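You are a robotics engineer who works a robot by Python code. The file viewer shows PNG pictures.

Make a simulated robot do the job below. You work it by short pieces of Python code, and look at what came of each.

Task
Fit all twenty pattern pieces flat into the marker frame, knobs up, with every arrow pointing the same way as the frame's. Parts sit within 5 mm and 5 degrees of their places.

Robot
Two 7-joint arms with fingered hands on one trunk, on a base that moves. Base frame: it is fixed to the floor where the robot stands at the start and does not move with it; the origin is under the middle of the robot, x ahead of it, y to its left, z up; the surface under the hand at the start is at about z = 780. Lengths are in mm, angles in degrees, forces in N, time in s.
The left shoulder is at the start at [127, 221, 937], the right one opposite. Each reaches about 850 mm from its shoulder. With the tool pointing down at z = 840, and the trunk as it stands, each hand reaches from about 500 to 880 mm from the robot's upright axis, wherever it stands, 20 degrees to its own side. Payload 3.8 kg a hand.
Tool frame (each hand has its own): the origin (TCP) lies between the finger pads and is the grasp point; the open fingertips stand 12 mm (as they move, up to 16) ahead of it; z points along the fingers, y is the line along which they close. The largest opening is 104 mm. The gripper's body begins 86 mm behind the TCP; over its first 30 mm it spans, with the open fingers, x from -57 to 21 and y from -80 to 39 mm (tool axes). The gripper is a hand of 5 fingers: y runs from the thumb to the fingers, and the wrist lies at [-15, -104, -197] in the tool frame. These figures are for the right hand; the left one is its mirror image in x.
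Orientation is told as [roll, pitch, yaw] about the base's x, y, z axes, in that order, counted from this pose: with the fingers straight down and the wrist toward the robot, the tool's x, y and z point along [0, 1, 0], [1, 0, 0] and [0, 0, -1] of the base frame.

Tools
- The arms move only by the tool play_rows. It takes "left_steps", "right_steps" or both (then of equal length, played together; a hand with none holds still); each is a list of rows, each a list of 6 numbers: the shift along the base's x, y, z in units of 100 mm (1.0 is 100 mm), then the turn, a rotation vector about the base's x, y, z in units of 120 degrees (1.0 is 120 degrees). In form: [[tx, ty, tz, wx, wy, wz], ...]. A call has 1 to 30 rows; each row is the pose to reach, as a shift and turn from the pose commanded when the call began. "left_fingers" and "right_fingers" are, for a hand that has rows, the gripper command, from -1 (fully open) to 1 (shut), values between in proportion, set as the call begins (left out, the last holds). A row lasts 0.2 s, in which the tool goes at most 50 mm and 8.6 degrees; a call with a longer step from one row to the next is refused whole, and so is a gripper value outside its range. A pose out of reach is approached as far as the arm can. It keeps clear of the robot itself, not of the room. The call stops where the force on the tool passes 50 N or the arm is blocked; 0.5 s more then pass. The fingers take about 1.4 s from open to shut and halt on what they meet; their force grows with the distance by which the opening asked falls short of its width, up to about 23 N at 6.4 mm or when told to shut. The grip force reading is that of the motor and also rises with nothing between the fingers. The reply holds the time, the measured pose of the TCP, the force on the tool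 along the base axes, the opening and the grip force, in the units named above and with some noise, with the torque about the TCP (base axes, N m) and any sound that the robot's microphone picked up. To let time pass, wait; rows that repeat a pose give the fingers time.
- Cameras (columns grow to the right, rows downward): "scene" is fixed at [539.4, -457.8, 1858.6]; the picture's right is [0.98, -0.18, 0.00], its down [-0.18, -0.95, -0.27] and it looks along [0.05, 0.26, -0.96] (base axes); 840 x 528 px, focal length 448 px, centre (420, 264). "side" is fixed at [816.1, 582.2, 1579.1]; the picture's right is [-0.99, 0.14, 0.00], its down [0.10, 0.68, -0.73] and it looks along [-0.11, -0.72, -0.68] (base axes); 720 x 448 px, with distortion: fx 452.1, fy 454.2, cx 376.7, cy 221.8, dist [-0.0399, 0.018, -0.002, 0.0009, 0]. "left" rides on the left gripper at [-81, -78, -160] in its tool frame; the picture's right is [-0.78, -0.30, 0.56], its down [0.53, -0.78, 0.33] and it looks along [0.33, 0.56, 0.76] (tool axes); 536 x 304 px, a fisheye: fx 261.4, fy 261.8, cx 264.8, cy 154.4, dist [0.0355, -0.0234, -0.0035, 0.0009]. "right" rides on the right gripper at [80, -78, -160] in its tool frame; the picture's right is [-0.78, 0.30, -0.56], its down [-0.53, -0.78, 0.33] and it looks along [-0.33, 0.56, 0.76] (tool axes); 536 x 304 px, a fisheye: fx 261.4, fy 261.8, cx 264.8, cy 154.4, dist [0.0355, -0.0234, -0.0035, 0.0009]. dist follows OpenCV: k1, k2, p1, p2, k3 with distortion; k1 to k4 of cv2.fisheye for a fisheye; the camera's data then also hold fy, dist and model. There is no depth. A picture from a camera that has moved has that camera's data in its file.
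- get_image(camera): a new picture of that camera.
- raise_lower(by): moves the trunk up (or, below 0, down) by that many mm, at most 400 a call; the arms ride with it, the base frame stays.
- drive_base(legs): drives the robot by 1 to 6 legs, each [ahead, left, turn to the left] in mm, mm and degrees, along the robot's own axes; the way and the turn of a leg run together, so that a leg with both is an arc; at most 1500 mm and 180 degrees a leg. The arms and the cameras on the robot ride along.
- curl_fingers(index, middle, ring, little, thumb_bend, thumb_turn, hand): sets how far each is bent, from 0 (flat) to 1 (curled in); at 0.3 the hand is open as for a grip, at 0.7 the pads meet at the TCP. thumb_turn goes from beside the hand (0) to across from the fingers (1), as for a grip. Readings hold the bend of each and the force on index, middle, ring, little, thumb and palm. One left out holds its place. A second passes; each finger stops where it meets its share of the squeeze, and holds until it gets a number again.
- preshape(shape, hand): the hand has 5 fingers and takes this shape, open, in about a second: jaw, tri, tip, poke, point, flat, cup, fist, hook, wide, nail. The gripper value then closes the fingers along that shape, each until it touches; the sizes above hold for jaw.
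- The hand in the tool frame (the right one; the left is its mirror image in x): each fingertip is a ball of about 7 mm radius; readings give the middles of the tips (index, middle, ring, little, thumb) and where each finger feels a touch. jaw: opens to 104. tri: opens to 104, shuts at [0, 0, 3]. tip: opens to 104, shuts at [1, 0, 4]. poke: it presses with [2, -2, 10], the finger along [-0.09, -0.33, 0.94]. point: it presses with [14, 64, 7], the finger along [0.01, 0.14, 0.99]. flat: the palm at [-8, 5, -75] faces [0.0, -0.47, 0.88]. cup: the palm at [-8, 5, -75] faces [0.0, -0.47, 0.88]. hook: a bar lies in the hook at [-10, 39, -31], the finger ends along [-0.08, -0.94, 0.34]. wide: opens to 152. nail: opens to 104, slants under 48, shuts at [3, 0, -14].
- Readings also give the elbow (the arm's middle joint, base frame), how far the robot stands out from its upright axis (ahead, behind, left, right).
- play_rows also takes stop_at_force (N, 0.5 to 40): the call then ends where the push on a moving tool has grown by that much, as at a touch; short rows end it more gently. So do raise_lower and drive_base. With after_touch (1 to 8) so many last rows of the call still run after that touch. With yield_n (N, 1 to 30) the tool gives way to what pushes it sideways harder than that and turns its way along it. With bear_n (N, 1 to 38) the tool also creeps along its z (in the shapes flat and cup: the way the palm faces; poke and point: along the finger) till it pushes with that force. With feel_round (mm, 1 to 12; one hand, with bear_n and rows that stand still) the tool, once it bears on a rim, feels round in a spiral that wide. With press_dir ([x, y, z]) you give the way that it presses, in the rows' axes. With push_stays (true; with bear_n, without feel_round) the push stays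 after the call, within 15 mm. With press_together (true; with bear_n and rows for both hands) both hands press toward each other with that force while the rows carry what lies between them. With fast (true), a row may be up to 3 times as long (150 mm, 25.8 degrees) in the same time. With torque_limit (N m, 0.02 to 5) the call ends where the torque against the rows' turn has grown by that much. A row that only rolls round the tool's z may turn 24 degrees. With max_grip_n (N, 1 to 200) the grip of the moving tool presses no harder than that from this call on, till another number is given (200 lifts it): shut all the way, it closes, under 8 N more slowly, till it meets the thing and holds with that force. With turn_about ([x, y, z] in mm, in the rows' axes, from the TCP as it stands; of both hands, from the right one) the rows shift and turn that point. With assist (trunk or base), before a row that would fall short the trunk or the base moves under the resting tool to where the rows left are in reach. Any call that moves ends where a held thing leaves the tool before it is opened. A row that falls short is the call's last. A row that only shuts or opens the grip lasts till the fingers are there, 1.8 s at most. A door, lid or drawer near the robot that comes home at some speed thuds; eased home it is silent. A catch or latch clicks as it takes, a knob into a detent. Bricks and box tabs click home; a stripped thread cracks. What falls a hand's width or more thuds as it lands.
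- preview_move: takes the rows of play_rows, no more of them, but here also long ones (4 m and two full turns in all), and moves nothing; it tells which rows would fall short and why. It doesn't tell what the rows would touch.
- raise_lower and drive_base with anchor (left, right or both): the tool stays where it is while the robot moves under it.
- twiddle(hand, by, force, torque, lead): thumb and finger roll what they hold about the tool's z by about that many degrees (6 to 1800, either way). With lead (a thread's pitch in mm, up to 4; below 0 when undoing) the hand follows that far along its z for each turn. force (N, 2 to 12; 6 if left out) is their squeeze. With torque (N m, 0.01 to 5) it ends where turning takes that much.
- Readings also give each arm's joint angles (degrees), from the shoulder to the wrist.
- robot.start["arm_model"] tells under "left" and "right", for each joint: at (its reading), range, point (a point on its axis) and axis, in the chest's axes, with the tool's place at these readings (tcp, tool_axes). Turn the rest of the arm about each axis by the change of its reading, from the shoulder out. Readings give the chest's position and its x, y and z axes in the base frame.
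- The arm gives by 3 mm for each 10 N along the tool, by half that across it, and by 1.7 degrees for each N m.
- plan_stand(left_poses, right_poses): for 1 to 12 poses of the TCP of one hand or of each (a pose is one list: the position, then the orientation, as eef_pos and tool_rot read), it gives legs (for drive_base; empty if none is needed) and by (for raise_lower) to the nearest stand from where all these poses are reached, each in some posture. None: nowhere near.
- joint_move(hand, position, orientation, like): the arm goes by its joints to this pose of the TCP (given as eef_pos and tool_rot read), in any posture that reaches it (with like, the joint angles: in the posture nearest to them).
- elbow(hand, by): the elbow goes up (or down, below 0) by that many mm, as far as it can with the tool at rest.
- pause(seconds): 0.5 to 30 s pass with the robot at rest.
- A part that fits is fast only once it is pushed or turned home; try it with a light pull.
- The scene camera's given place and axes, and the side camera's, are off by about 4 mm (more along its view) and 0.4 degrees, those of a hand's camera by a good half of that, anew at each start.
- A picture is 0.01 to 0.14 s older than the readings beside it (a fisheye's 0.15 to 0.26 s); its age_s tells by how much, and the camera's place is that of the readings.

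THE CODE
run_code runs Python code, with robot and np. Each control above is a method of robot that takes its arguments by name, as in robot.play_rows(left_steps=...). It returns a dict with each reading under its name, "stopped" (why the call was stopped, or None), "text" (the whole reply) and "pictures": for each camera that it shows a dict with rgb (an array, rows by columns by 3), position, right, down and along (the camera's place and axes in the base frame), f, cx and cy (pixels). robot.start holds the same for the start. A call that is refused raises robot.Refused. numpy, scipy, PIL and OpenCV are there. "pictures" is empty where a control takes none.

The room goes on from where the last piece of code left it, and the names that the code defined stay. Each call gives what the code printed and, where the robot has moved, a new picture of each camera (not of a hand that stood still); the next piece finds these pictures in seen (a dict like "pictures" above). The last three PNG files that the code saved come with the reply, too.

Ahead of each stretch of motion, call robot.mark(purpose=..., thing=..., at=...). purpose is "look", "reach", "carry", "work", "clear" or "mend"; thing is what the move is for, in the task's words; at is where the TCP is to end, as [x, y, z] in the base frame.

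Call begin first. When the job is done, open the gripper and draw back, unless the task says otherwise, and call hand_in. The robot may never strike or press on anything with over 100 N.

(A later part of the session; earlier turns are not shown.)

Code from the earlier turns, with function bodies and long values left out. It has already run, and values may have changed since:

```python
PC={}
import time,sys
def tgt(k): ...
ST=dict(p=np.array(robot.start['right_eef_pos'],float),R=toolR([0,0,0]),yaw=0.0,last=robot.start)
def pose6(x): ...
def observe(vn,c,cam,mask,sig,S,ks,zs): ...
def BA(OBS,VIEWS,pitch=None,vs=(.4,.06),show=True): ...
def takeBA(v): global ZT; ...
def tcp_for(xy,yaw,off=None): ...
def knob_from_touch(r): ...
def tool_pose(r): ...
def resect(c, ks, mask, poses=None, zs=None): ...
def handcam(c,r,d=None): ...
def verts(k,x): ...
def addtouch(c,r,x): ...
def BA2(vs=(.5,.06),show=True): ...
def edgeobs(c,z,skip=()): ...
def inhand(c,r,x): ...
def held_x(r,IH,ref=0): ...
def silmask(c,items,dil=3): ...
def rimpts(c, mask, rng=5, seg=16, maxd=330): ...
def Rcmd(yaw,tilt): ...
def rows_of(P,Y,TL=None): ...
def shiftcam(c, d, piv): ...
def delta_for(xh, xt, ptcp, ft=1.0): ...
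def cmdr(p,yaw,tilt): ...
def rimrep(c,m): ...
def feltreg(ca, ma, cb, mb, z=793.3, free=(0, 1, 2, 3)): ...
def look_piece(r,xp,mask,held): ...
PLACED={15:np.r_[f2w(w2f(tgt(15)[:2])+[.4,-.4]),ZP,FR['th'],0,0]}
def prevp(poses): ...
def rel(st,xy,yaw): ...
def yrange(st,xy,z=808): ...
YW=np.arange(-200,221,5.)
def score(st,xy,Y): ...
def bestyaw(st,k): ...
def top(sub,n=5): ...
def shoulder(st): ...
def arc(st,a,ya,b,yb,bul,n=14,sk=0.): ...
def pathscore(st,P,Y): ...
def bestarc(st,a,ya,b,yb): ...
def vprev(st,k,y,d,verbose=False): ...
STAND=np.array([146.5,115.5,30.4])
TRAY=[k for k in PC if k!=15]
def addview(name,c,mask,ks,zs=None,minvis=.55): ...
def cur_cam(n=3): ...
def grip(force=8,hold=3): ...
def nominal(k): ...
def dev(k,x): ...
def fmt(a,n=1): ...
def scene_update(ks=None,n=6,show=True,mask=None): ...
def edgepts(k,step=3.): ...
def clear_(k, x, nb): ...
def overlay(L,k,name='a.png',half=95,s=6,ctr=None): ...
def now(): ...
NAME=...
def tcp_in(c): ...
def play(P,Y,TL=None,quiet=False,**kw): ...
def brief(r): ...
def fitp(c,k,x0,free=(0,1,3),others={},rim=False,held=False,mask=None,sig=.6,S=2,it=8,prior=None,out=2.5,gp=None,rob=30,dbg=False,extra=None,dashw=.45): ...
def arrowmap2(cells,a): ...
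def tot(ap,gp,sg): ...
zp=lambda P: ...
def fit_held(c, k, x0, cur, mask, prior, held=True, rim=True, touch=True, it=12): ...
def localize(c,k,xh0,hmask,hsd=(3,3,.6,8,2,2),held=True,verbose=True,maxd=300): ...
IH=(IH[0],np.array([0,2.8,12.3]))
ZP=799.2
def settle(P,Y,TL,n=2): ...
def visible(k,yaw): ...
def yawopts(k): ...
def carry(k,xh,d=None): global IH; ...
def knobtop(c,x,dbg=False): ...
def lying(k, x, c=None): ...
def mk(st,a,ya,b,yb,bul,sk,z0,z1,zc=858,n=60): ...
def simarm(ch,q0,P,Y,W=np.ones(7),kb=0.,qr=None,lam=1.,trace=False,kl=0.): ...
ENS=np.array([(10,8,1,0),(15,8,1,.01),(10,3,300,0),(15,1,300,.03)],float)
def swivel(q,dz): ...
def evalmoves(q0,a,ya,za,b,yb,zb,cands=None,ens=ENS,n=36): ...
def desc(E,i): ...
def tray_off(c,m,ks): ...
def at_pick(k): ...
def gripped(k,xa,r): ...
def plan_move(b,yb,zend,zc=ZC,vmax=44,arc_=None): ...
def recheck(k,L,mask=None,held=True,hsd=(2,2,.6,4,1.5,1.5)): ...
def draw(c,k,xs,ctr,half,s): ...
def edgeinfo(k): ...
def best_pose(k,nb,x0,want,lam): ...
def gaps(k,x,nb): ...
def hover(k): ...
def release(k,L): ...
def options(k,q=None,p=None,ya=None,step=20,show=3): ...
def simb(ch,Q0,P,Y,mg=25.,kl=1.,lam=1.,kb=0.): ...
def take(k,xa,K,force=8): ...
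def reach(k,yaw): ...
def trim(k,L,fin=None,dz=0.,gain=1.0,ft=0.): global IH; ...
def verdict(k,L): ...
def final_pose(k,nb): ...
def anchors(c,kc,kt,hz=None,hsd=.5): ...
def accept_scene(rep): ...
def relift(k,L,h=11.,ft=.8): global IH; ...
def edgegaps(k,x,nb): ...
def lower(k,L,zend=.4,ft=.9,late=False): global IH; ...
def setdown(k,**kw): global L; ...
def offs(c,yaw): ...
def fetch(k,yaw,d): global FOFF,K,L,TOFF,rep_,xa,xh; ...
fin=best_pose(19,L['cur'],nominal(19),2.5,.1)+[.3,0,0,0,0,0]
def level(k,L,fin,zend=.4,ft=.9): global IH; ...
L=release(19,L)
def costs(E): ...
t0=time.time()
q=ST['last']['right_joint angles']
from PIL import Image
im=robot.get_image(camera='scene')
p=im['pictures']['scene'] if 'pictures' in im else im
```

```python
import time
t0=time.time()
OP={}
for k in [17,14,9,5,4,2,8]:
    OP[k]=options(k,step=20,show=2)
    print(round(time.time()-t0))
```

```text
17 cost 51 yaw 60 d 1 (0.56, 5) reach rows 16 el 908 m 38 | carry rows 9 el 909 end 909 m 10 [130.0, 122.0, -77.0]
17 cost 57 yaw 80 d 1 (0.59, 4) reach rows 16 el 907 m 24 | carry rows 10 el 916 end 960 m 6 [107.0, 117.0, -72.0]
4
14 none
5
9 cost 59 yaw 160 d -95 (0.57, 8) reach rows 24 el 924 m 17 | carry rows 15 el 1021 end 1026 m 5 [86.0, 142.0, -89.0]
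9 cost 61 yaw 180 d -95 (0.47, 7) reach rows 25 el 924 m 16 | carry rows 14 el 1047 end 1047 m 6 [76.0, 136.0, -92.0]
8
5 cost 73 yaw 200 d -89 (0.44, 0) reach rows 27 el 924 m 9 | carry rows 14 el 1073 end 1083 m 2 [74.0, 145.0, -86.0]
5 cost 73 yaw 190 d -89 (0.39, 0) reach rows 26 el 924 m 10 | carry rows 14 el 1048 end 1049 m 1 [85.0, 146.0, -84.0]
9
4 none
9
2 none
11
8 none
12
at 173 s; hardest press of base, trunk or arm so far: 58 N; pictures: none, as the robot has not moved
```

```python
q0=ST['last']['right_joint angles']
for dz in (80,100):
    qs,z=swivel(q0,dz); print(dz,fmt(qs,0),round(z))
qs,z=swivel(q0,90)
t0=time.time()
for k in [6,7,2,20,17,14,9,4,8]:
    OP[k]=options(k,q=qs,step=10 if k in(6,7,2,20) else 20,show=2)
print(round(time.time()-t0))
for k in TRAY:
    x=PC[k]['x']; t=tgt(k); d0=(t[2]-x[2]+180)%360-180
    for d in (d0,d0-360*np.sign(d0)):
        if abs(d)>290: continue
        m=np.minimum(score(STAND,x,YW),score(STAND,t,YW+d)); ys=YW[m>-5.5]
        print(k,round(d),(ys.min(),ys.max(),len(ys),YW[m.argmax()],round(m.max(),1)) if len(ys) else None)
```

```text
80 [99.0, 139.0, -90.0, 45.0, 142.0, -71.0, -67.0] 990
100 [92.0, 139.0, -97.0, 45.0, 156.0, -69.0, -72.0] 1010
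6 cost 51 yaw -30 d 91 (0.75, 9) reach rows 20 el 1003 m 9 | carry rows 15 el 972 end 972 m 12 [100.0, 116.0, -71.0]
6 cost 55 yaw -40 d 91 (0.76, 7) reach rows 20 el 1003 m 9 | carry rows 16 el 962 end 962 m 18 [106.0, 121.0, -73.0]
7 cost 74 yaw -90 d 111 (0.6, 26) reach rows 19 el 1003 m 5 | carry rows 19 el 921 end 921 m 17 [121.0, 130.0, -71.0]
7 cost 77 yaw -100 d 111 (0.58, 26) reach rows 20 el 1003 m 4 | carry rows 19 el 913 end 913 m 13 [122.0, 134.0, -72.0]
2 cost 1089 yaw -10 d 91 (0.58, 20) reach rows 21 el 1003 m 11 | carry rows 18 el 820 end 948 m 0 [-66.0, 61.0, 108.0]
2 cost 1109 yaw -20 d 91 (0.65, 16) reach rows 21 el 911 m 9 | carry rows 18 el 827 end 949 m 0 [-66.0, 63.0, 111.0]
20 none
17 cost 38 yaw 40 d 1 (0.56, 5) reach rows 16 el 965 m 38 | carry rows 9 el 1015 end 1021 m 10 [87.0, 137.0, -77.0]
17 cost 40 yaw 20 d 1 (0.66, 3) reach rows 16 el 1003 m 27 | carry rows 9 el 1013 end 1013 m 4 [91.0, 143.0, -77.0]
14 none
9 cost 48 yaw 160 d -95 (0.57, 8) reach rows 24 el 1003 m 16 | carry rows 14 el 1030 end 1030 m 5 [85.0, 142.0, -90.0]
9 cost 53 yaw 180 d -95 (0.47, 7) reach rows 25 el 1003 m 16 | carry rows 14 el 1047 end 1047 m 6 [76.0, 136.0, -92.0]
4 cost 73 yaw 50 d 16 (0.69, 2) reach rows 22 el 919 m 25 | carry rows 18 el 919 end 990 m 7 [101.0, 140.0, -79.0]
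4 cost 81 yaw 40 d 16 (0.69, 2) reach rows 22 el 908 m 33 | carry rows 17 el 908 end 945 m 5 [112.0, 142.0, -76.0]
8 cost 61 yaw 20 d -179 (0.59, 0) reach rows 20 el 1003 m 14 | carry rows 24 el 1056 end 1111 m 4 [64.0, 142.0, -64.0]
8 cost 74 yaw 40 d -179 (0.42, 0) reach rows 20 el 1003 m 16 | carry rows 24 el 1023 end 1089 m 3 [74.0, 143.0, -65.0]
25
2 91 (np.float64(-180.0), np.float64(-5.0), 21, np.float64(-40.0), np.float64(8.4))
2 -269 (np.float64(80.0), np.float64(200.0), 25, np.float64(100.0), np.float64(16.2))
4 16 (np.float64(35.0), np.float64(65.0), 7, np.float64(55.0), np.float64(5.0))
5 -89 (np.float64(190.0), np.float64(205.0), 4, np.float64(200.0), np.float64(-2.8))
5 271 (np.float64(-170.0), np.float64(-155.0), 4, np.float64(-160.0), np.float64(-2.8))
6 91 (np.float64(-175.0), np.float64(-5.0), 26, np.float64(-40.0), np.float64(9.9))
6 -269 (np.float64(80.0), np.float64(195.0), 24, np.float64(120.0), np.float64(17.0))
7 111 (np.float64(-110.0), np.float64(-40.0), 15, np.float64(-80.0), np.float64(7.0))
7 -249 (np.float64(60.0), np.float64(145.0), 18, np.float64(100.0), np.float64(15.8))
8 -179 (np.float64(-5.0), np.float64(65.0), 15, np.float64(15.0), np.float64(4.4))
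8 181 (np.float64(-65.0), np.float64(-40.0), 6, np.float64(-50.0), np.float64(2.9))
9 -95 (np.float64(-95.0), np.float64(205.0), 23, np.float64(-90.0), np.float64(5.4))
9 265 (np.float64(-185.0), np.float64(-155.0), 7, np.float64(-175.0), np.float64(3.0))
14 -89 (np.float64(-65.0), np.float64(10.0), 16, np.float64(-50.0), np.float64(9.3))
14 271 None
17 1 (np.float64(-140.0), np.float64(110.0), 51, np.float64(70.0), np.float64(13.7))
20 104 (np.float64(-65.0), np.float64(-20.0), 10, np.float64(-50.0), np.float64(3.1))
20 -256 None
at 173 s; hardest press of base, trunk or arm so far: 58 N; pictures: none, as the robot has not moved
```

```python
def fine(k,y,d,q,p,ya,show=True):
    x=PC[k]['x']; t=tgt(k)
    A=evalmoves(q,p,ya,p[2],x,y,806,None,ENS[:2],24); ca=costs(A); i=ca.argmin()
    B=evalmoves(A['q'][i],x,y,806,t,y+d,826,None,ENS[:2],24); cb=costs(B); j=cb.argmin()
    if show: print(k,y,d,'cost %.0f + %.0f'%(ca[i],cb[j]),'\n   ',desc(A,i),'\n   ',desc(B,j))
    return ca[i]+cb[j],B['q'][j]
t0=time.time()
for k,ys,d in ((20,(-60,-50,-40,-30),104),(2,(-60,-50,-40,-30),91),(14,(-40,-20,0,10),-89)):
    for y in ys: fine(k,y,d,qs,ST['p'],ST['yaw'])
print(time.time()-t0)
```

```text
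20 -60 104 cost 1032 + 37 
    arc (0, -0.9) rows 16 elbow min 1003 end 1090 err 0.2 margins 1/9 sign -38 dq 11 div 7 q [-10.0, 138.0, -14.0, 66.0, 115.0, -57.0, 82.0] 
    arc (-30, 0.9) rows 17 elbow min 935 end 942 err 0.2 margins 3/5 sign 13 dq 13 div 1 q [115.0, 142.0, -72.0, 58.0, 118.0, -107.0, -88.0]
20 -50 104 cost 1032 + 35 
    arc (0, -0.9) rows 16 elbow min 1003 end 1098 err 0.1 margins 2/8 sign -38 dq 11 div 8 q [-6.0, 139.0, -18.0, 70.0, 116.0, -49.0, 73.0] 
    arc (-30, 0.9) rows 17 elbow min 958 end 970 err 0.2 margins 2/6 sign 13 dq 12 div 2 q [106.0, 139.0, -79.0, 52.0, 129.0, -109.0, -101.0]
20 -40 104 cost 1032 + 33 
    arc (0, -0.9) rows 16 elbow min 1003 end 1103 err 0.1 margins 2/8 sign -38 dq 11 div 10 q [-3.0, 139.0, -22.0, 73.0, 120.0, -41.0, 62.0] 
    arc (-30, 0.6) rows 16 elbow min 965 end 1003 err 0.5 margins 1/5 sign 13 dq 11 div 1 q [94.0, 136.0, -87.0, 47.0, 141.0, -110.0, -115.0]
20 -30 104 cost 1031 + 1037 
    arc (0, 0.6) rows 16 elbow min 1003 end 1102 err 0.2 margins 0/15 sign -38 dq 14 div 1 q [4.0, 131.0, -18.0, 74.0, 112.0, -41.0, 54.0] 
    arc (-30, 0.9) rows 17 elbow min 996 end 1028 err 26.4 margins 0/3 sign 13 dq 20 div 1 q [80.0, 131.0, -98.0, 42.0, 157.0, -112.0, -132.0]
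2 -60 91 cost 38 + 49 
    arc (150, -0.9) rows 22 elbow min 1003 end 1084 err 0.6 margins 0/3 sign 26 dq 15 div 2 q [-25.0, 143.0, 51.0, 104.0, 96.0, -103.0, 142.0] 
    arc (60, -0.9) rows 18 elbow min 916 end 916 err 2.4 margins 0/14 sign 82 dq 41 div 4 q [120.0, 133.0, -73.0, 68.0, 112.0, -92.0, -62.0]
2 -50 91 cost 37 + 1044 
    arc (150, -0.9) rows 22 elbow min 1003 end 1095 err 0.6 margins 0/4 sign 26 dq 15 div 1 q [-20.0, 143.0, 46.0, 108.0, 95.0, -96.0, 135.0] 
    arc (0, 0.9) rows 17 elbow min 790 end 899 err 0.1 margins 4/9 sign 127 dq 14 div 4 q [-47.0, 54.0, 111.0, 61.0, 99.0, -106.0, -70.0]
2 -40 91 cost 36 + 1046 
    arc (150, -0.9) rows 22 elbow min 1003 end 1104 err 0.6 margins 0/5 sign 26 dq 15 div 2 q [-15.0, 142.0, 42.0, 113.0, 92.0, -90.0, 128.0] 
    arc (0, 0.3) rows 16 elbow min 790 end 920 err 0.1 margins 1/6 sign 127 dq 13 div 1 q [-54.0, 57.0, 111.0, 54.0, 105.0, -109.0, -81.0]
2 -30 91 cost 35 + 1051 
    arc (150, -0.6) rows 22 elbow min 1003 end 1112 err 0.6 margins 0/6 sign 26 dq 15 div 2 q [-10.0, 141.0, 38.0, 117.0, 89.0, -83.0, 121.0] 
    arc (120, 0.6) rows 18 elbow min 821 end 935 err 8.6 margins 0/1 sign 36 dq 14 div 1 q [-59.0, 62.0, 112.0, 47.0, 108.0, -113.0, -92.0]
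14 -40 -89 cost 1037 + 18 
    arc (30, -0.6) rows 19 elbow min 1003 end 1059 err 0.3 margins 2/5 sign -19 dq 13 div 4 q [-26.0, 142.0, 16.0, 57.0, 105.0, -61.0, 75.0] 
    arc (-60, -0.3) rows 15 elbow min 1064 end 1076 err 0.1 margins 5/9 sign 102 dq 10 div 1 q [72.0, 138.0, -66.0, 101.0, 89.0, -100.0, 126.0]
14 -20 -89 cost 1035 + 21 
    arc (30, -0.6) rows 19 elbow min 1003 end 1074 err 0.3 margins 3/6 sign -19 dq 13 div 6 q [-19.0, 141.0, 6.0, 63.0, 115.0, -45.0, 55.0] 
    arc (-90, -0.3) rows 15 elbow min 1029 end 1029 err 0.1 margins 5/8 sign 126 dq 11 div 0 q [91.0, 139.0, -71.0, 109.0, 73.0, -101.0, 109.0]
14 0 -89 cost 1032 + 30 
    arc (0, 0.9) rows 19 elbow min 998 end 1043 err 3.3 margins 0/20 sign 10 dq 24 div 5 q [-20.0, 127.0, 22.0, 64.0, 108.0, -45.0, 31.0] 
    arc (-30, 0) rows 15 elbow min 994 end 994 err 0.1 margins 1/2 sign 74 dq 9 div 3 q [99.0, 145.0, -73.0, 115.0, 68.0, -92.0, 90.0]
14 10 -89 cost 27 + 35 
    arc (0, 0.9) rows 19 elbow min 1003 end 1055 err 0.3 margins 1/14 sign 10 dq 13 div 13 q [-17.0, 133.0, 7.0, 62.0, 135.0, -37.0, 7.0] 
    arc (0, 0) rows 15 elbow min 970 end 970 err 0.1 margins 0/0 sign 46 dq 8 div 1 q [108.0, 147.0, -74.0, 117.0, 64.0, -91.0, 78.0]
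9.639193296432495
at 173 s; hardest press of base, trunk or arm so far: 58 N; pictures: none, as the robot has not moved
```

```python
CM=[(bu,sk) for bu in (-120,-90,-60,-30,0,30,60,120,150) for sk in (-.9,-.45,0,.45,.9)]
YO={20:[(-60,104),(-50,104),(-40,104)],2:[(-60,91),(-50,91),(-40,91),(-30,91),(-20,91)],6:[(-50,91),(-40,91),(-30,91),(-20,91)],7:[(-90,111),(-75,111),(-60,111),(-50,111)],
    17:[(-20,1),(0,1),(20,1),(40,1),(60,1)],9:[(-90,-95),(-80,-95),(160,-95),(180,-95)],5:[(190,-89),(200,-89)],14:[(-50,-89),(-35,-89),(-20,-89),(0,-89)],4:[(40,16),(50,16),(60,16)],8:[(5,-179),(20,-179),(40,-179),(-50,181)]}
PRE={20:[],7:[],6:[],2:[7,6],17:[6],9:[20],5:[20,9],14:[7,2],4:[9,14],8:[5,17,14]}
def step_(s,k,y,d):
    x=PC[k]['x']; t=tgt(k)
    A=evalmoves(s['q'],s['p'],s['ya'],812,x,y,806,CM,ENS[:2],20); ca=costs(A); i=ca.argmin()
    if ca[i]>500: return None
    B=evalmoves(A['q'][i],x,y,806,t,y+d,826,CM,ENS[:2],20); cb=costs(B); j=cb.argmin()
    if cb[j]>500: return None
    return dict(q=B['q'][j],p=np.r_[t[:2],812],ya=y+d,cost=s['cost']+ca[i]+cb[j],el=B['ele'][j],seq=s['seq']+[(k,y,d,round(ca[i]+cb[j]),round(min(A['el'][i],B['el'][j])))],done=s['done']|{k})
def search(s0,width=5):
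    beam=s0
    for lev in range(len(TRAY)):
        new=[]
        for s in beam:
            vs=[s]
            if s['el']<975:
                q2,z=swivel(s['q'],min(100,1020-s['el'])); 
                if z-s['el']>30: vs.append(dict(s,q=q2,el=z,cost=s['cost']+12,seq=s['seq']+[('elbow',round(z-s['el']))]))
            for v in vs:
                for k in TRAY:
                    if k in v['done'] or any((j in TRAY and j not in v['done']) for j in PRE[k]): continue
                    for y,d in YO[k]:
                        o=step_(v,k,y,d)
                        if o: new.append(o)
                        yield None
        best={}
        for o in new: 
            k=o['seq'][-1][0]; best[k]=min(best.get(k,1e9),o['seq'][-1][3])
        for k,v in best.items(): BASE.setdefault(k,v); BASE[k]=min(BASE[k],v)
        key=lambda o:o['cost']-sum(BASE[k] for k in o['done'])+max(0,1000-o['el'])*.08
        new.sort(key=key); beam=[]; cnt={}
        for o in new:
            g=(frozenset(o['done']),o['seq'][-1][0]); cnt[g]=cnt.get(g,0)+1
            if cnt[g]<=1: beam.append(o)
            if len(beam)>=width: break
        print('level',lev,len(new),[(round(key(o)),o['seq']) for o in beam[:3]])
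        if not beam: return
        globals()['BEAM']=beam
BASE={}
z0=912.
gen=search([dict(q=np.array(q0,float),p=ST['p'].copy(),ya=ST['yaw'],cost=0,el=z0,seq=[],done=frozenset())])
def runs(T=100):
    t0=time.time()
    for _ in gen:
        if time.time()-t0>T: print('more'); return
    print('finished')
runs(100)
```

```text
level 0 3 [(14, [('elbow', 98), (6, -30, 91, 54, 972)])]
level 1 18 [(13, [('elbow', 98), (6, -30, 91, 54, 972), (20, -40, 104, 60, 906)]), (19, [('elbow', 98), (6, -30, 91, 54, 972), (7, -90, 111, 77, 924)]), (22, [('elbow', 98), (6, -30, 91, 54, 972), (17, 40, 1, 33, 949)])]
level 2 31 [(18, [('elbow', 98), (6, -30, 91, 54, 972), (7, -90, 111, 77, 924), (2, -20, 91, 79, 907)]), (20, [('elbow', 98), (6, -30, 91, 54, 972), (20, -40, 104, 60, 906), (9, 160, -95, 42, 1000)]), (21, [('elbow', 98), (6, -30, 91, 54, 972), (17, 40, 1, 33, 949), (20, -40, 104, 52, 954)])]
level 3 41 [(17, [('elbow', 98), (6, -30, 91, 54, 972), (7, -90, 111, 77, 924), (2, -20, 91, 79, 907), (14, -20, -89, 49, 985)]), (20, [('elbow', 98), (6, -30, 91, 54, 972), (20, -40, 104, 60, 906), (9, 160, -95, 42, 1000), (5, 190, -89, 51, 1030)]), (21, [('elbow', 98), (6, -30, 91, 54, 972), (17, 40, 1, 33, 949), (20, -40, 104, 52, 954), (9, 160, -95, 42, 1002)])]
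more
at 173 s; hardest press of base, trunk or arm so far: 58 N; pictures: none, as the robot has not moved
```

```python
runs(170)
```

```text
level 4 34 [(21, [('elbow', 98), (6, -30, 91, 54, 972), (17, 40, 1, 33, 949), (20, -40, 104, 52, 954), (9, 160, -95, 42, 1002), (5, 190, -89, 51, 1030)]), (22, [('elbow', 98), (6, -30, 91, 54, 972), (17, 40, 1, 33, 949), (7, -90, 111, 72, 924), (2, -20, 91, 79, 907), (14, -20, -89, 49, 985)]), (24, [('elbow', 98), (6, -30, 91, 54, 972), (7, -90, 111, 77, 924), (2, -20, 91, 79, 907), (20, -40, 104, 59, 978), (14, -20, -89, 48, 1005)])]
level 5 21 [(24, [('elbow', 98), (6, -30, 91, 54, 972), (7, -90, 111, 77, 924), (2, -20, 91, 79, 907), (20, -40, 104, 59, 978), (14, -20, -89, 48, 1005), (9, -80, -95, 36, 1030)]), (30, [('elbow', 98), (6, -30, 91, 54, 972), (7, -90, 111, 77, 924), (2, -20, 91, 79, 907), (20, -40, 104, 59, 978), (9, 160, -95, 42, 1005), (5, 190, -89, 51, 1030)]), (30, [('elbow', 98), (6, -30, 91, 54, 972), (7, -90, 111, 77, 924), (2, -20, 91, 79, 907), (20, -40, 104, 59, 978), (9, 160, -95, 42, 1005), (14, -35, -89, 48, 1030)])]
level 6 28 [(34, [('elbow', 98), (6, -30, 91, 54, 972), (20, -40, 104, 60, 906), (9, 160, -95, 42, 1000), (5, 190, -89, 51, 1030), (17, 40, 1, 31, 1020), (7, -90, 111, 72, 924), (2, -20, 91, 79, 907)]), (35, [('elbow', 98), (6, -30, 91, 54, 972), (7, -90, 111, 77, 924), (2, -20, 91, 79, 907), (20, -40, 104, 59, 978), (9, 160, -95, 42, 1005), (17, 40, 1, 29, 1000), (14, -20, -89, 41, 1028)]), (37, [('elbow', 98), (6, -30, 91, 54, 972), (7, -90, 111, 77, 924), (2, -20, 91, 79, 907), (20, -40, 104, 59, 978), (9, 160, -95, 42, 1005), (5, 190, -89, 51, 1030), (17, 40, 1, 31, 1020)])]
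level 7 22 [(35, [('elbow', 98), (6, -30, 91, 54, 972), (7, -90, 111, 77, 924), (2, -20, 91, 79, 907), (20, -40, 104, 59, 978), (9, 160, -95, 42, 1005), (17, 40, 1, 29, 1000), (14, -20, -89, 41, 1028), (4, 60, 16, 80, 936)]), (38, [('elbow', 98), (6, -30, 91, 54, 972), (7, -90, 111, 77, 924), (2, -20, 91, 79, 907), (20, -40, 104, 59, 978), (9, 160, -95, 42, 1005), (14, -35, -89, 48, 1030), (4, 60, 16, 81, 924), (5, 190, -89, 49, 999)]), (39, [('elbow', 98), (6, -30, 91, 54, 972), (7, -90, 111, 77, 924), (2, -20, 91, 79, 907), (20, -40, 104, 59, 978), (9, 160, -95, 42, 1005), (5, 190, -89, 51, 1030), (17, 40, 1, 31, 1020), (14, -20, -89, 41, 1028)])]
level 8 18 [(35, [('elbow', 98), (6, -30, 91, 54, 972), (7, -90, 111, 77, 924), (2, -20, 91, 79, 907), (20, -40, 104, 59, 978), (9, 160, -95, 42, 1005), (17, 40, 1, 29, 1000), (14, -20, -89, 41, 1028), (4, 60, 16, 80, 936), (5, 190, -89, 50, 985)]), (39, [('elbow', 98), (6, -30, 91, 54, 972), (7, -90, 111, 77, 924), (2, -20, 91, 79, 907), (20, -40, 104, 59, 978), (9, 160, -95, 42, 1005), (5, 190, -89, 51, 1030), (17, 40, 1, 31, 1020), (14, -20, -89, 41, 1028), (8, 5, -179, 60, 1006)]), (39, [('elbow', 98), (6, -30, 91, 54, 972), (7, -90, 111, 77, 924), (2, -20, 91, 79, 907), (20, -40, 104, 59, 978), (9, 160, -95, 42, 1005), (5, 190, -89, 51, 1030), (17, 40, 1, 31, 1020), (14, -20, -89, 41, 1028), (4, 60, 16, 80, 936)])]
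level 9 9 [(40, [('elbow', 98), (6, -30, 91, 54, 972), (7, -90, 111, 77, 924), (2, -20, 91, 79, 907), (20, -40, 104, 59, 978), (9, 160, -95, 42, 1005), (5, 190, -89, 51, 1030), (17, 40, 1, 31, 1020), (14, -20, -89, 41, 1028), (4, 60, 16, 80, 936), (8, 5, -179, 54, 985)])]
finished
at 173 s; hardest press of base, trunk or arm so far: 58 N; pictures: none, as the robot has not moved
```

```python
p=ST['p'].copy(); y=ST['yaw']; tl=ST['tilt'].copy()
robot.mark(purpose='clear',thing=NAME[19]+' pattern piece in the marker frame',at=[float(p[0]),float(p[1]),850.])
zs=[p[2]+6,p[2]+18,p[2]+30,850.]
r=play([[p[0],p[1],z] for z in zs],[y]*4,[tl*u for u in(1,.8,.35,0)])
print(fmt(r['right_joint angles'],0),r.get('right_elbow'))
qs,z=swivel(r['right_joint angles'],95); print(fmt(qs,0),z)
```

```text
t 173.8 stop None read-cmd [-0.5, -1.8, 0.7] F [0.1, 0.0, -0.1] w 25.7 ff [0.0, 0.0, 0.1] q [115.0, 128.0, -53.0, 35.0, 91.0, -92.0, -59.0] elz 950.8 []
[115.0, 128.0, -53.0, 35.0, 91.0, -92.0, -59.0] [351.4, -304.4, 950.8]
[83.0, 134.0, -99.0, 35.0, 164.0, -77.0, -71.0] 1028.57928546112
at 174 s; hardest press of base, trunk or arm so far: 58 N; pictures: scene, right, side
```

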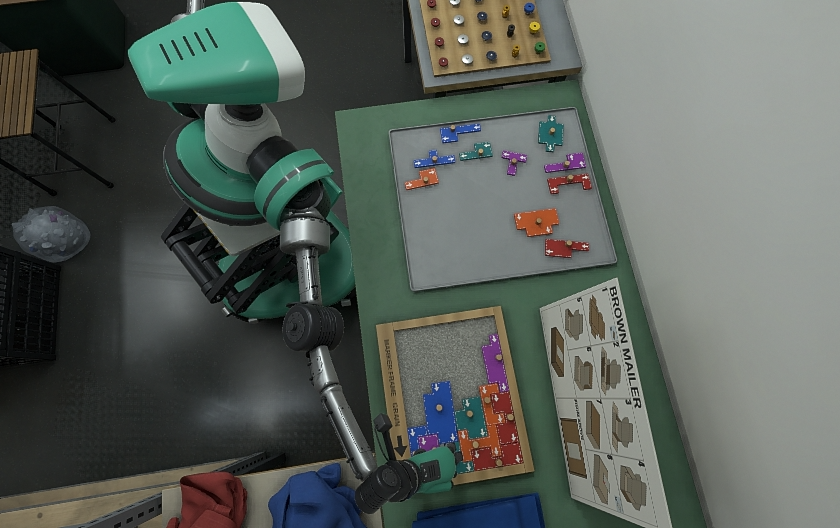

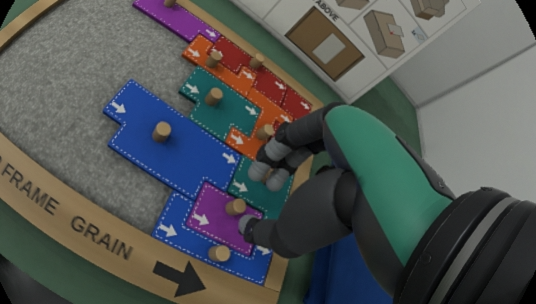

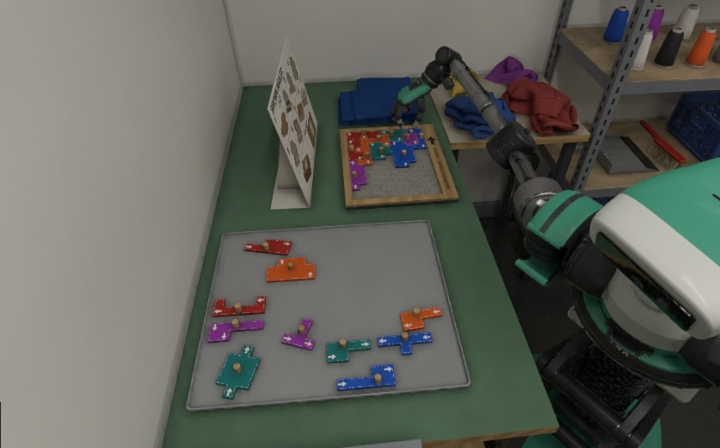

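```python
q1=ST['last']['right_joint angles']
for dz in (0,40,60,70):
    qs,z=swivel(q1,dz) if dz else (q1,950.8); print('dz',dz,round(z),fmt(qs,0))
    for y in (-30,-40): fine(6,y,91,qs,ST['p'],ST['yaw'])
```

```text
dz 0 951 [115.0, 128.0, -53.0, 35.0, 91.0, -92.0, -59.0]
6 -30 91 cost 1036 + 41 
    arc (30, -0.6) rows 18 elbow min 838 end 968 err 1.7 margins 6/11 sign 104 dq 17 div 5 q [129.0, 69.0, -95.0, 115.0, 62.0, -104.0, 100.0] 
    arc (90, 0.9) rows 17 elbow min 909 end 942 err 0.0 margins 0/5 sign 11 dq 12 div 1 q [118.0, 114.0, -69.0, 46.0, 111.0, -109.0, -89.0]
6 -40 91 cost 1039 + 1040 
    arc (90, -0.9) rows 19 elbow min 888 end 994 err 0.9 margins 3/9 sign 46 dq 25 div 2 q [140.0, 64.0, -108.0, 112.0, 67.0, -106.0, 111.0] 
    arc (-60, 0.9) rows 16 elbow min 815 end 918 err 0.2 margins 3/8 sign 90 dq 12 div 5 q [130.0, 117.0, -71.0, 54.0, 103.0, -107.0, -77.0]
dz 40 992 [99.0, 133.0, -76.0, 35.0, 128.0, -83.0, -63.0]
6 -30 91 cost 29 + 22 
    arc (120, -0.9) rows 19 elbow min 991 end 1096 err 2.3 margins 5/9 sign 17 dq 21 div 10 q [3.0, 138.0, 17.0, 115.0, 89.0, -70.0, 109.0] 
    arc (60, -0.3) rows 15 elbow min 973 end 973 err 0.2 margins 7/12 sign 35 dq 15 div 0 q [100.0, 116.0, -71.0, 46.0, 128.0, -103.0, -93.0]
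6 -40 91 cost 29 + 25 
    arc (120, 0.3) rows 19 elbow min 991 end 1097 err 0.9 margins 5/9 sign 17 dq 18 div 8 q [-2.0, 138.0, 21.0, 112.0, 91.0, -78.0, 116.0] 
    arc (60, 0) rows 15 elbow min 965 end 965 err 1.6 margins 9/18 sign 35 dq 20 div 2 q [104.0, 121.0, -73.0, 54.0, 127.0, -96.0, -82.0]
dz 60 1011 [91.0, 134.0, -88.0, 35.0, 146.0, -79.0, -67.0]
6 -30 91 cost 28 + 22 
    arc (120, -0.9) rows 19 elbow min 1012 end 1122 err 0.3 margins 1/9 sign 17 dq 12 div 3 q [3.0, 138.0, 17.0, 115.0, 89.0, -70.0, 109.0] 
    arc (60, -0.3) rows 15 elbow min 973 end 973 err 0.2 margins 7/12 sign 35 dq 15 div 0 q [100.0, 116.0, -71.0, 46.0, 128.0, -103.0, -93.0]
6 -40 91 cost 29 + 25 
    arc (120, -0.9) rows 19 elbow min 1012 end 1116 err 0.3 margins 1/9 sign 17 dq 13 div 3 q [-2.0, 138.0, 21.0, 112.0, 91.0, -78.0, 116.0] 
    arc (60, 0) rows 15 elbow min 965 end 965 err 1.6 margins 9/18 sign 35 dq 20 div 2 q [104.0, 121.0, -73.0, 54.0, 127.0, -96.0, -82.0]
dz 70 1021 [86.0, 134.0, -94.0, 35.0, 156.0, -78.0, -69.0]
6 -30 91 cost 29 + 22 
    arc (120, -0.9) rows 19 elbow min 1022 end 1122 err 0.4 margins 0/9 sign 17 dq 12 div 3 q [3.0, 138.0, 17.0, 115.0, 89.0, -70.0, 109.0] 
    arc (60, -0.3) rows 15 elbow min 973 end 973 err 0.2 margins 7/12 sign 35 dq 15 div 0 q [100.0, 116.0, -71.0, 46.0, 128.0, -103.0, -93.0]
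6 -40 91 cost 29 + 25 
    arc (120, -0.9) rows 19 elbow min 1022 end 1116 err 0.4 margins 0/9 sign 17 dq 13 div 3 q [-2.0, 138.0, 21.0, 112.0, 91.0, -78.0, 116.0] 
    arc (60, 0) rows 15 elbow min 965 end 965 err 1.6 margins 9/18 sign 35 dq 20 div 2 q [104.0, 121.0, -73.0, 54.0, 127.0, -96.0, -82.0]
at 174 s; hardest press of base, trunk or arm so far: 58 N; pictures: none, as the robot has not moved
```

```python
x=PC[6]['x']
robot.mark(purpose='reach',thing=NAME[6]+' pattern piece',at=[float(x[0]),float(x[1]),806.])
r=robot.elbow(hand='right',by=55); ST['last']=r; brief(r)
ok=fetch(6,-30.,91); print(ok)
```

```text
t 175.0 stop None read-cmd [-0.9, -1.9, 0.5] F [-0.7, -0.4, 0.6] w 25.5 ff [0.1, 0.1, 0.0] q [95.0, 134.0, -82.0, 35.0, 137.0, -81.0, -65.0] elz 1001.0 []
 plan 34 arc (90, 0.3) rows 19 elbow min 1002 end 1106 err 0.4 margins 0/3 sign 46 dq 11 div 14 q [1.0, 135.0, 19.0, 115.0, 87.0, -73.0, 109.0]
 rows 23 ok
t 180.1 stop None read-cmd [-0.8, -2.7, -0.5] F [0.3, 0.2, -0.7] w 25.5 ff [0.0, 0.1, 0.0] q [2.0, 132.0, 21.0, 115.0, 85.0, -76.0, 108.0] elz 1112.0 []
 tray {2: [0.9, 0.3, 0.8, 0.1], 7: [1.3, 0.6, 0.4, 0.2]} 
 piece [0.96, 0.43, 0.61, 0.08] knob in tool [-0.33, 0.69, 14.49]
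scene: {15: [-0.1, -0.1, -0.0, 9], 11: [0.5, -0.1, -0.3, 9], 12: [0.2, -0.1, 0.3, 10], 3: [-0.2, 0.1, -0.2, 9], 13: [0.4, 0.1, -1.7, 7], 18: [-0.7, -1.0, 0.2, 8], 1: [-0.7, -0.7, 0.9, 9], 10: [0.0, 0.0, 0.3, 8], 16: [-0.7, 0.4, -0.1, 10], 19: [-1.5, 0.8, 0.1, 10]}
 off by [-0.7, 0.2, 0.0]
 gripped, moved by [1.87, -1.06, 0.85, 2.53, -0.19, 0.05] in tool [-0.3, 2.8, 13.6] anch [-0.8, 0.3, 0.7, 0.4] ff [3.3, 2.5, 5.3] F [-0.09, 0.14, 0.35] t 181.8
 plan 20 arc (60, -0.3) rows 15 elbow min 967 end 967 err 0.3 margins 9/13 sign 36 dq 11 div 2 q [103.0, 118.0, -72.0, 49.0, 127.0, -101.0, -89.0]
 rows 18 ok
t 186.1 stop None read-cmd [-1.3, -2.8, -1.7] F [0.3, -0.1, -0.1] w 3.9 ff [3.3, 3.3, 4.4] q [103.0, 118.0, -71.0, 48.0, 126.0, -102.0, -89.0] elz 966.9 []
 view corr [-0.56, -0.63, -1.04, -0.21, 0.06, 0.05] sd [0.29, 0.17, 0.19, 0.1] cost 2.2 rim {'+y': 19, 'o+x': 5, '-x': 4, 'o+y': 23, '+x': 1}
 nb {}
 held dev [-0.23, -1.24, 13.41, 0.16, -1.54, -0.38] sd [0.25, 0.11, 0.4, 0.39, 0.66, 0.93] rms 6.0 anch [-0.5, -0.1, -0.8, -0.3] in tool [-1.1, 2.6, 13.2]
 raw [-0.09, -1.25, 13.4, -0.01, -1.81, -0.57]
True
at 186 s; hardest press of base, trunk or arm so far: 58 N; pictures: scene, right, side, a.png
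```

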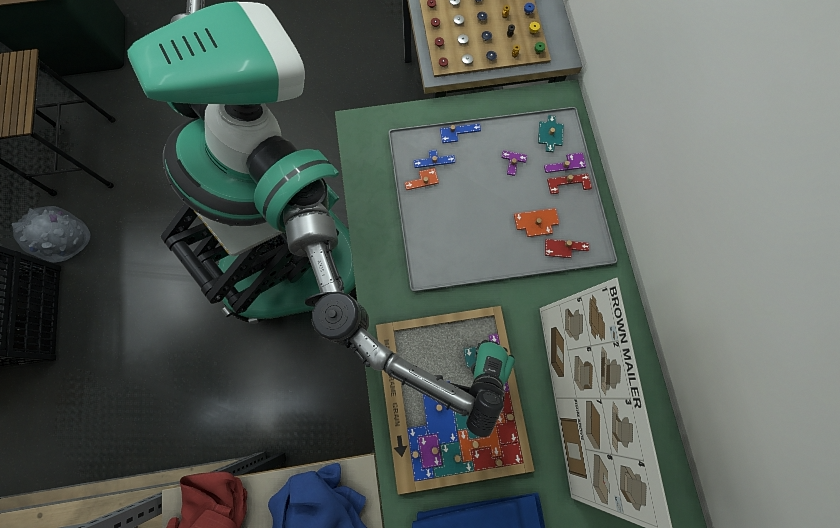

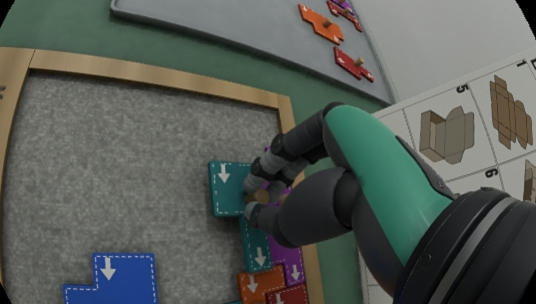

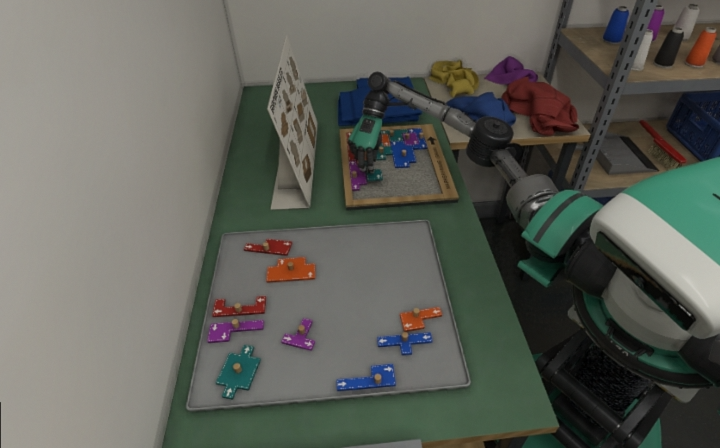

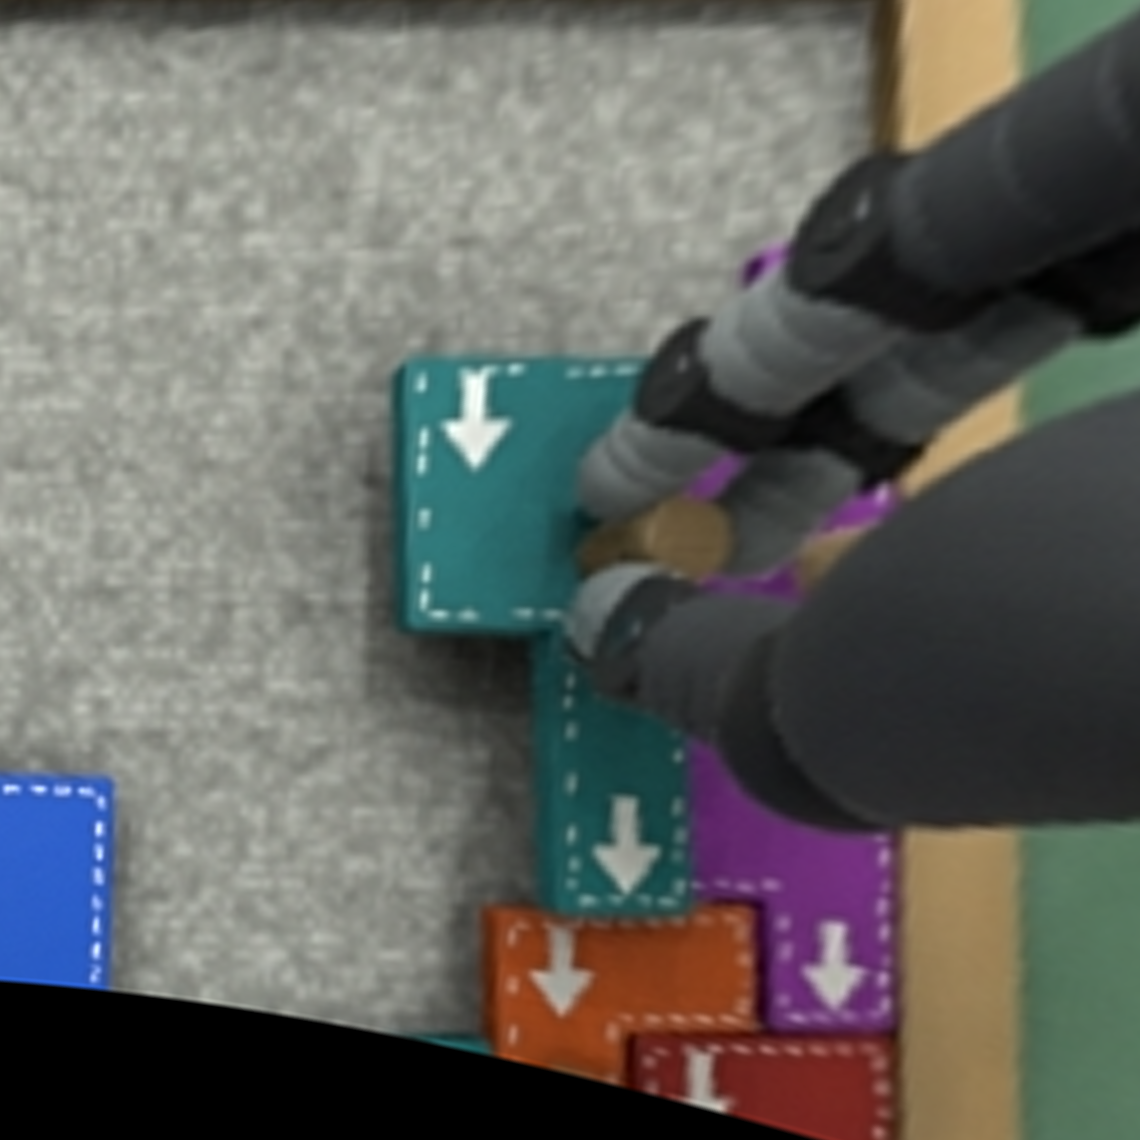

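```python
print(setdown(6))
```

```text
drop [-0.79, 0.64, 0.23] {'-y': 2.4, '+x': 2.4, '+y': 5.4, '-x': 5.6} final [0.26, 0.25, 0.0] {'-y': 2.0, '+x': 1.3, '+y': 4.2, '-x': 5.3}
t 188.4 stop None read-cmd [-1.4, -2.3, -0.9] F [-0.2, -0.9, -1.5] w 3.2 ff [3.3, 3.3, 4.6] q [104.0, 118.0, -73.0, 47.0, 127.0, -102.0, -90.0] elz 963.5 []
 view corr [-0.12, -0.53, 0.33, 0.11, 0.02, 0.25] sd [0.34, 0.17, 0.2, 0.11] cost 4.2 rim {'+y': 19, 'o+x': 5, '-x': 3, 'o+y': 23, '+x': 1}
 nb {10: [0.0, 0.0, 0.2, 'dz', 0.4]}
 held dev [0.67, 0.53, 1.69, -0.13, -0.65, -0.26] sd [0.23, 0.11, 0.39, 0.37, 0.64, 0.92] rms 5.9 anch [-0.6, -0.4, -0.1, -0.7] in tool [-1.0, 2.7, 13.3]
 gaps {'-y': 2.3, '+x': 0.6, '+y': 3.6, '-x': 5.6}
 from final [0.4, 0.27, 1.69, -0.13, -0.65, -0.26]
ok
t 190.1 stop None read-cmd [-1.2, -2.2, -1.3] F [0.0, 0.0, -0.2] w 25.6 ff [0.0, 0.0, 0.0] q [104.0, 117.0, -74.0, 47.0, 127.0, -102.0, -90.0] elz 963.5 []
 view corr [-0.31, -0.47, 0.36, -0.03, -0.06, 0.13] sd [0.38, 0.28, 0.21, 0.11] cost 1.5 rim {'+y': 19, 'o+x': 4, '-x': 3, 'o+y': 23}
 nb {6: [0.2, 0.7, 0.3, 'dz', -0.0]}
True
at 190 s; hardest press of base, trunk or arm so far: 58 N; pictures: scene, right, side, a.png
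```

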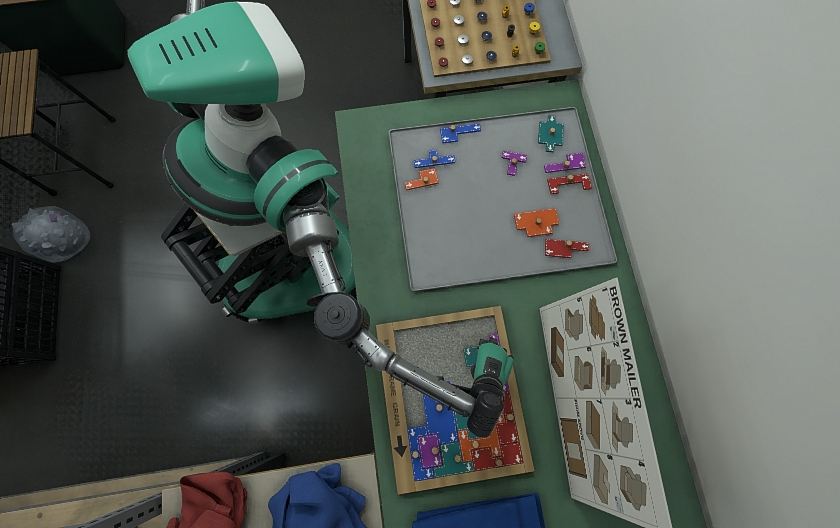

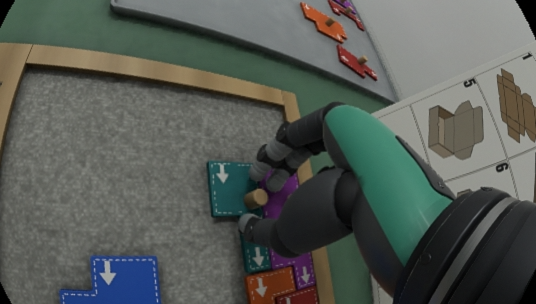

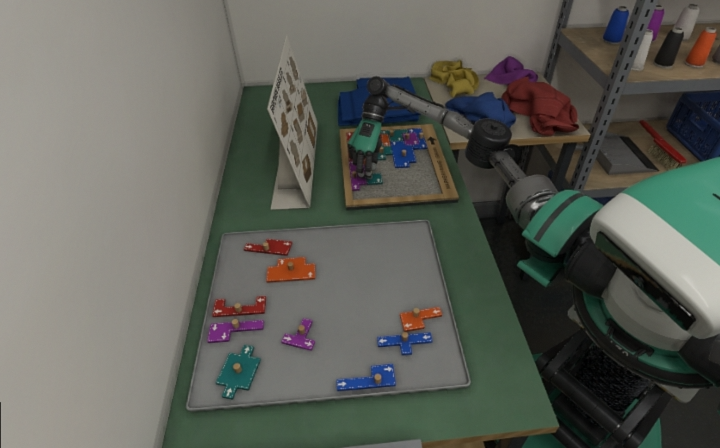

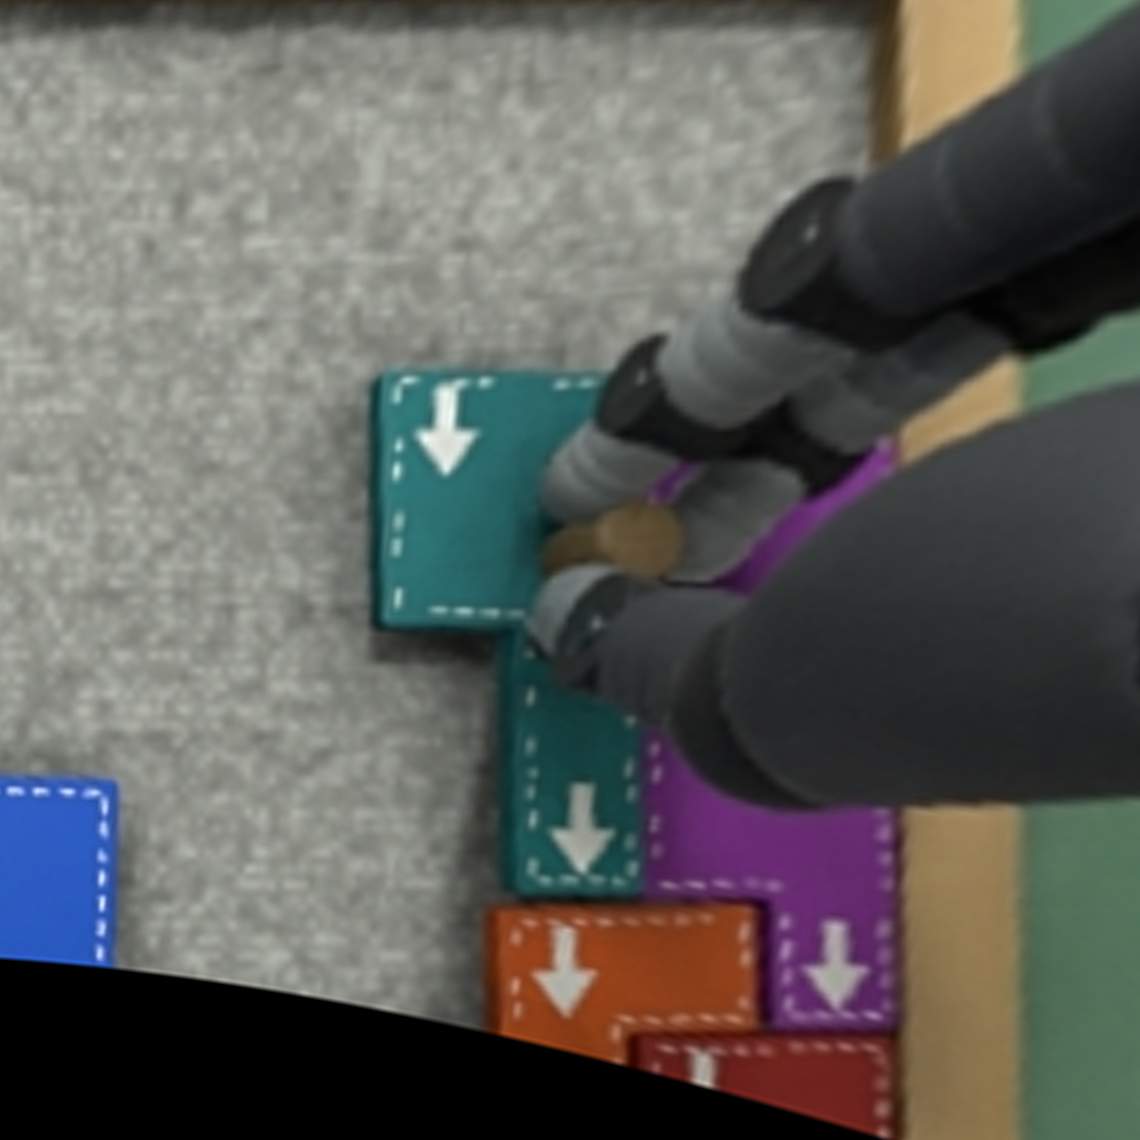

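```python
print({k:fmt(dev(k,x)[[0,1,3]],1) for k,x in PLACED.items()})
for k in (7,20,17):
    dr=best_pose(k,PLACED,nominal(k),2.5,.1); print(k,fmt(dev(k,dr)[[0,1,3]],2),gaps(k,dr,PLACED))
q1=ST['last']['right_joint angles']
for y in (-100,-90,-80,-70,-60,-50): 
    fine(7,y,111,q1,ST['p'],ST['yaw']); print('    vis',visible(7,y+111))
```

```text
{15: [0.3, 0.1, 0.0], 11: [0.8, 0.0, -0.3], 12: [0.3, 0.1, 0.3], 3: [0.0, 0.3, -0.3], 13: [0.5, 0.2, -1.6], 18: [-0.5, -0.7, 0.1], 1: [-0.4, -0.4, 0.8], 10: [0.0, 0.0, 0.2], 16: [-0.5, 0.4, -0.0], 19: [-1.2, 1.0, 0.3], 6: [0.2, 0.7, 0.3]}
7 [0.28, 1.06, -1.62] {'-y': 2.3, '+x': 0.1, '+y': 3.0, '-x': 0.5}
20 [0.12, 1.36, -0.0] {'-y': 2.4, '+x': 1.0, '+y': 4.0, '-x': 1.0}
17 [-1.48, 0.01, -0.0] {'-y': 0.7, '+x': 2.4, '+y': 0.9, '-x': 3.9}
7 -100 111 cost 38 + 35 
    arc (30, 0) rows 21 elbow min 965 end 1049 err 0.2 margins 1/3 sign 33 dq 15 div 1 q [-33.0, 144.0, 40.0, 63.0, 104.0, -108.0, 140.0] 
    arc (30, -0.9) rows 19 elbow min 923 end 923 err 0.1 margins 2/12 sign 39 dq 16 div 4 q [118.0, 135.0, -73.0, 67.0, 108.0, -82.0, -49.0]
    vis (0.58, 32)
7 -90 111 cost 35 + 36 
    arc (30, -0.3) rows 20 elbow min 965 end 1060 err 0.3 margins 1/5 sign 33 dq 15 div 1 q [-29.0, 142.0, 38.0, 70.0, 100.0, -103.0, 134.0] 
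    arc (0, -0.9) rows 19 elbow min 921 end 921 err 1.2 margins 3/17 sign 67 dq 19 div 4 q [121.0, 130.0, -71.0, 59.0, 107.0, -90.0, -60.0]
    vis (0.6, 31)
7 -80 111 cost 31 + 40 
    arc (30, -0.3) rows 19 elbow min 965 end 1067 err 0.4 margins 4/7 sign 33 dq 16 div 2 q [-25.0, 140.0, 35.0, 76.0, 97.0, -98.0, 129.0] 
    arc (-30, -0.9) rows 19 elbow min 907 end 924 err 0.7 margins 1/15 sign 95 dq 23 div 3 q [123.0, 124.0, -68.0, 50.0, 104.0, -99.0, -70.0]
    vis (0.61, 33)
7 -70 111 cost 27 + 1040 
    arc (30, 0) rows 18 elbow min 965 end 1078 err 0.2 margins 5/8 sign 33 dq 13 div 2 q [-21.0, 139.0, 31.0, 82.0, 95.0, -92.0, 123.0] 
    arc (0, -0.6) rows 18 elbow min 935 end 950 err 59.0 margins 5/12 sign 67 dq 36 div 3 q [112.0, 120.0, -68.0, 40.0, 113.0, -102.0, -84.0]
    vis (0.63, 35)
7 -60 111 cost 23 + 1053 
    arc (30, 0.3) rows 17 elbow min 965 end 1088 err 0.1 margins 6/9 sign 33 dq 12 div 2 q [-16.0, 138.0, 27.0, 88.0, 93.0, -86.0, 117.0] 
    arc (-30, -0.3) rows 17 elbow min 924 end 968 err 25.7 margins -6/5 sign 95 dq 35 div 2 q [102.0, 112.0, -63.0, 24.0, 115.0, -109.0, -98.0]
    vis (0.63, 33)
7 -50 111 cost 20 + 1049 
    arc (30, 0.3) rows 16 elbow min 965 end 1094 err 0.2 margins 9/12 sign 33 dq 13 div 1 q [-12.0, 135.0, 25.0, 92.0, 89.0, -81.0, 110.0] 
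    arc (90, -0.6) rows 18 elbow min 971 end 980 err 42.1 margins 2/2 sign -17 dq 28 div 1 q [89.0, 111.0, -69.0, 20.0, 131.0, -111.0, -110.0]
    vis (0.63, 34)
at 190 s; hardest press of base, trunk or arm so far: 58 N; pictures: none, as the robot has not moved
```

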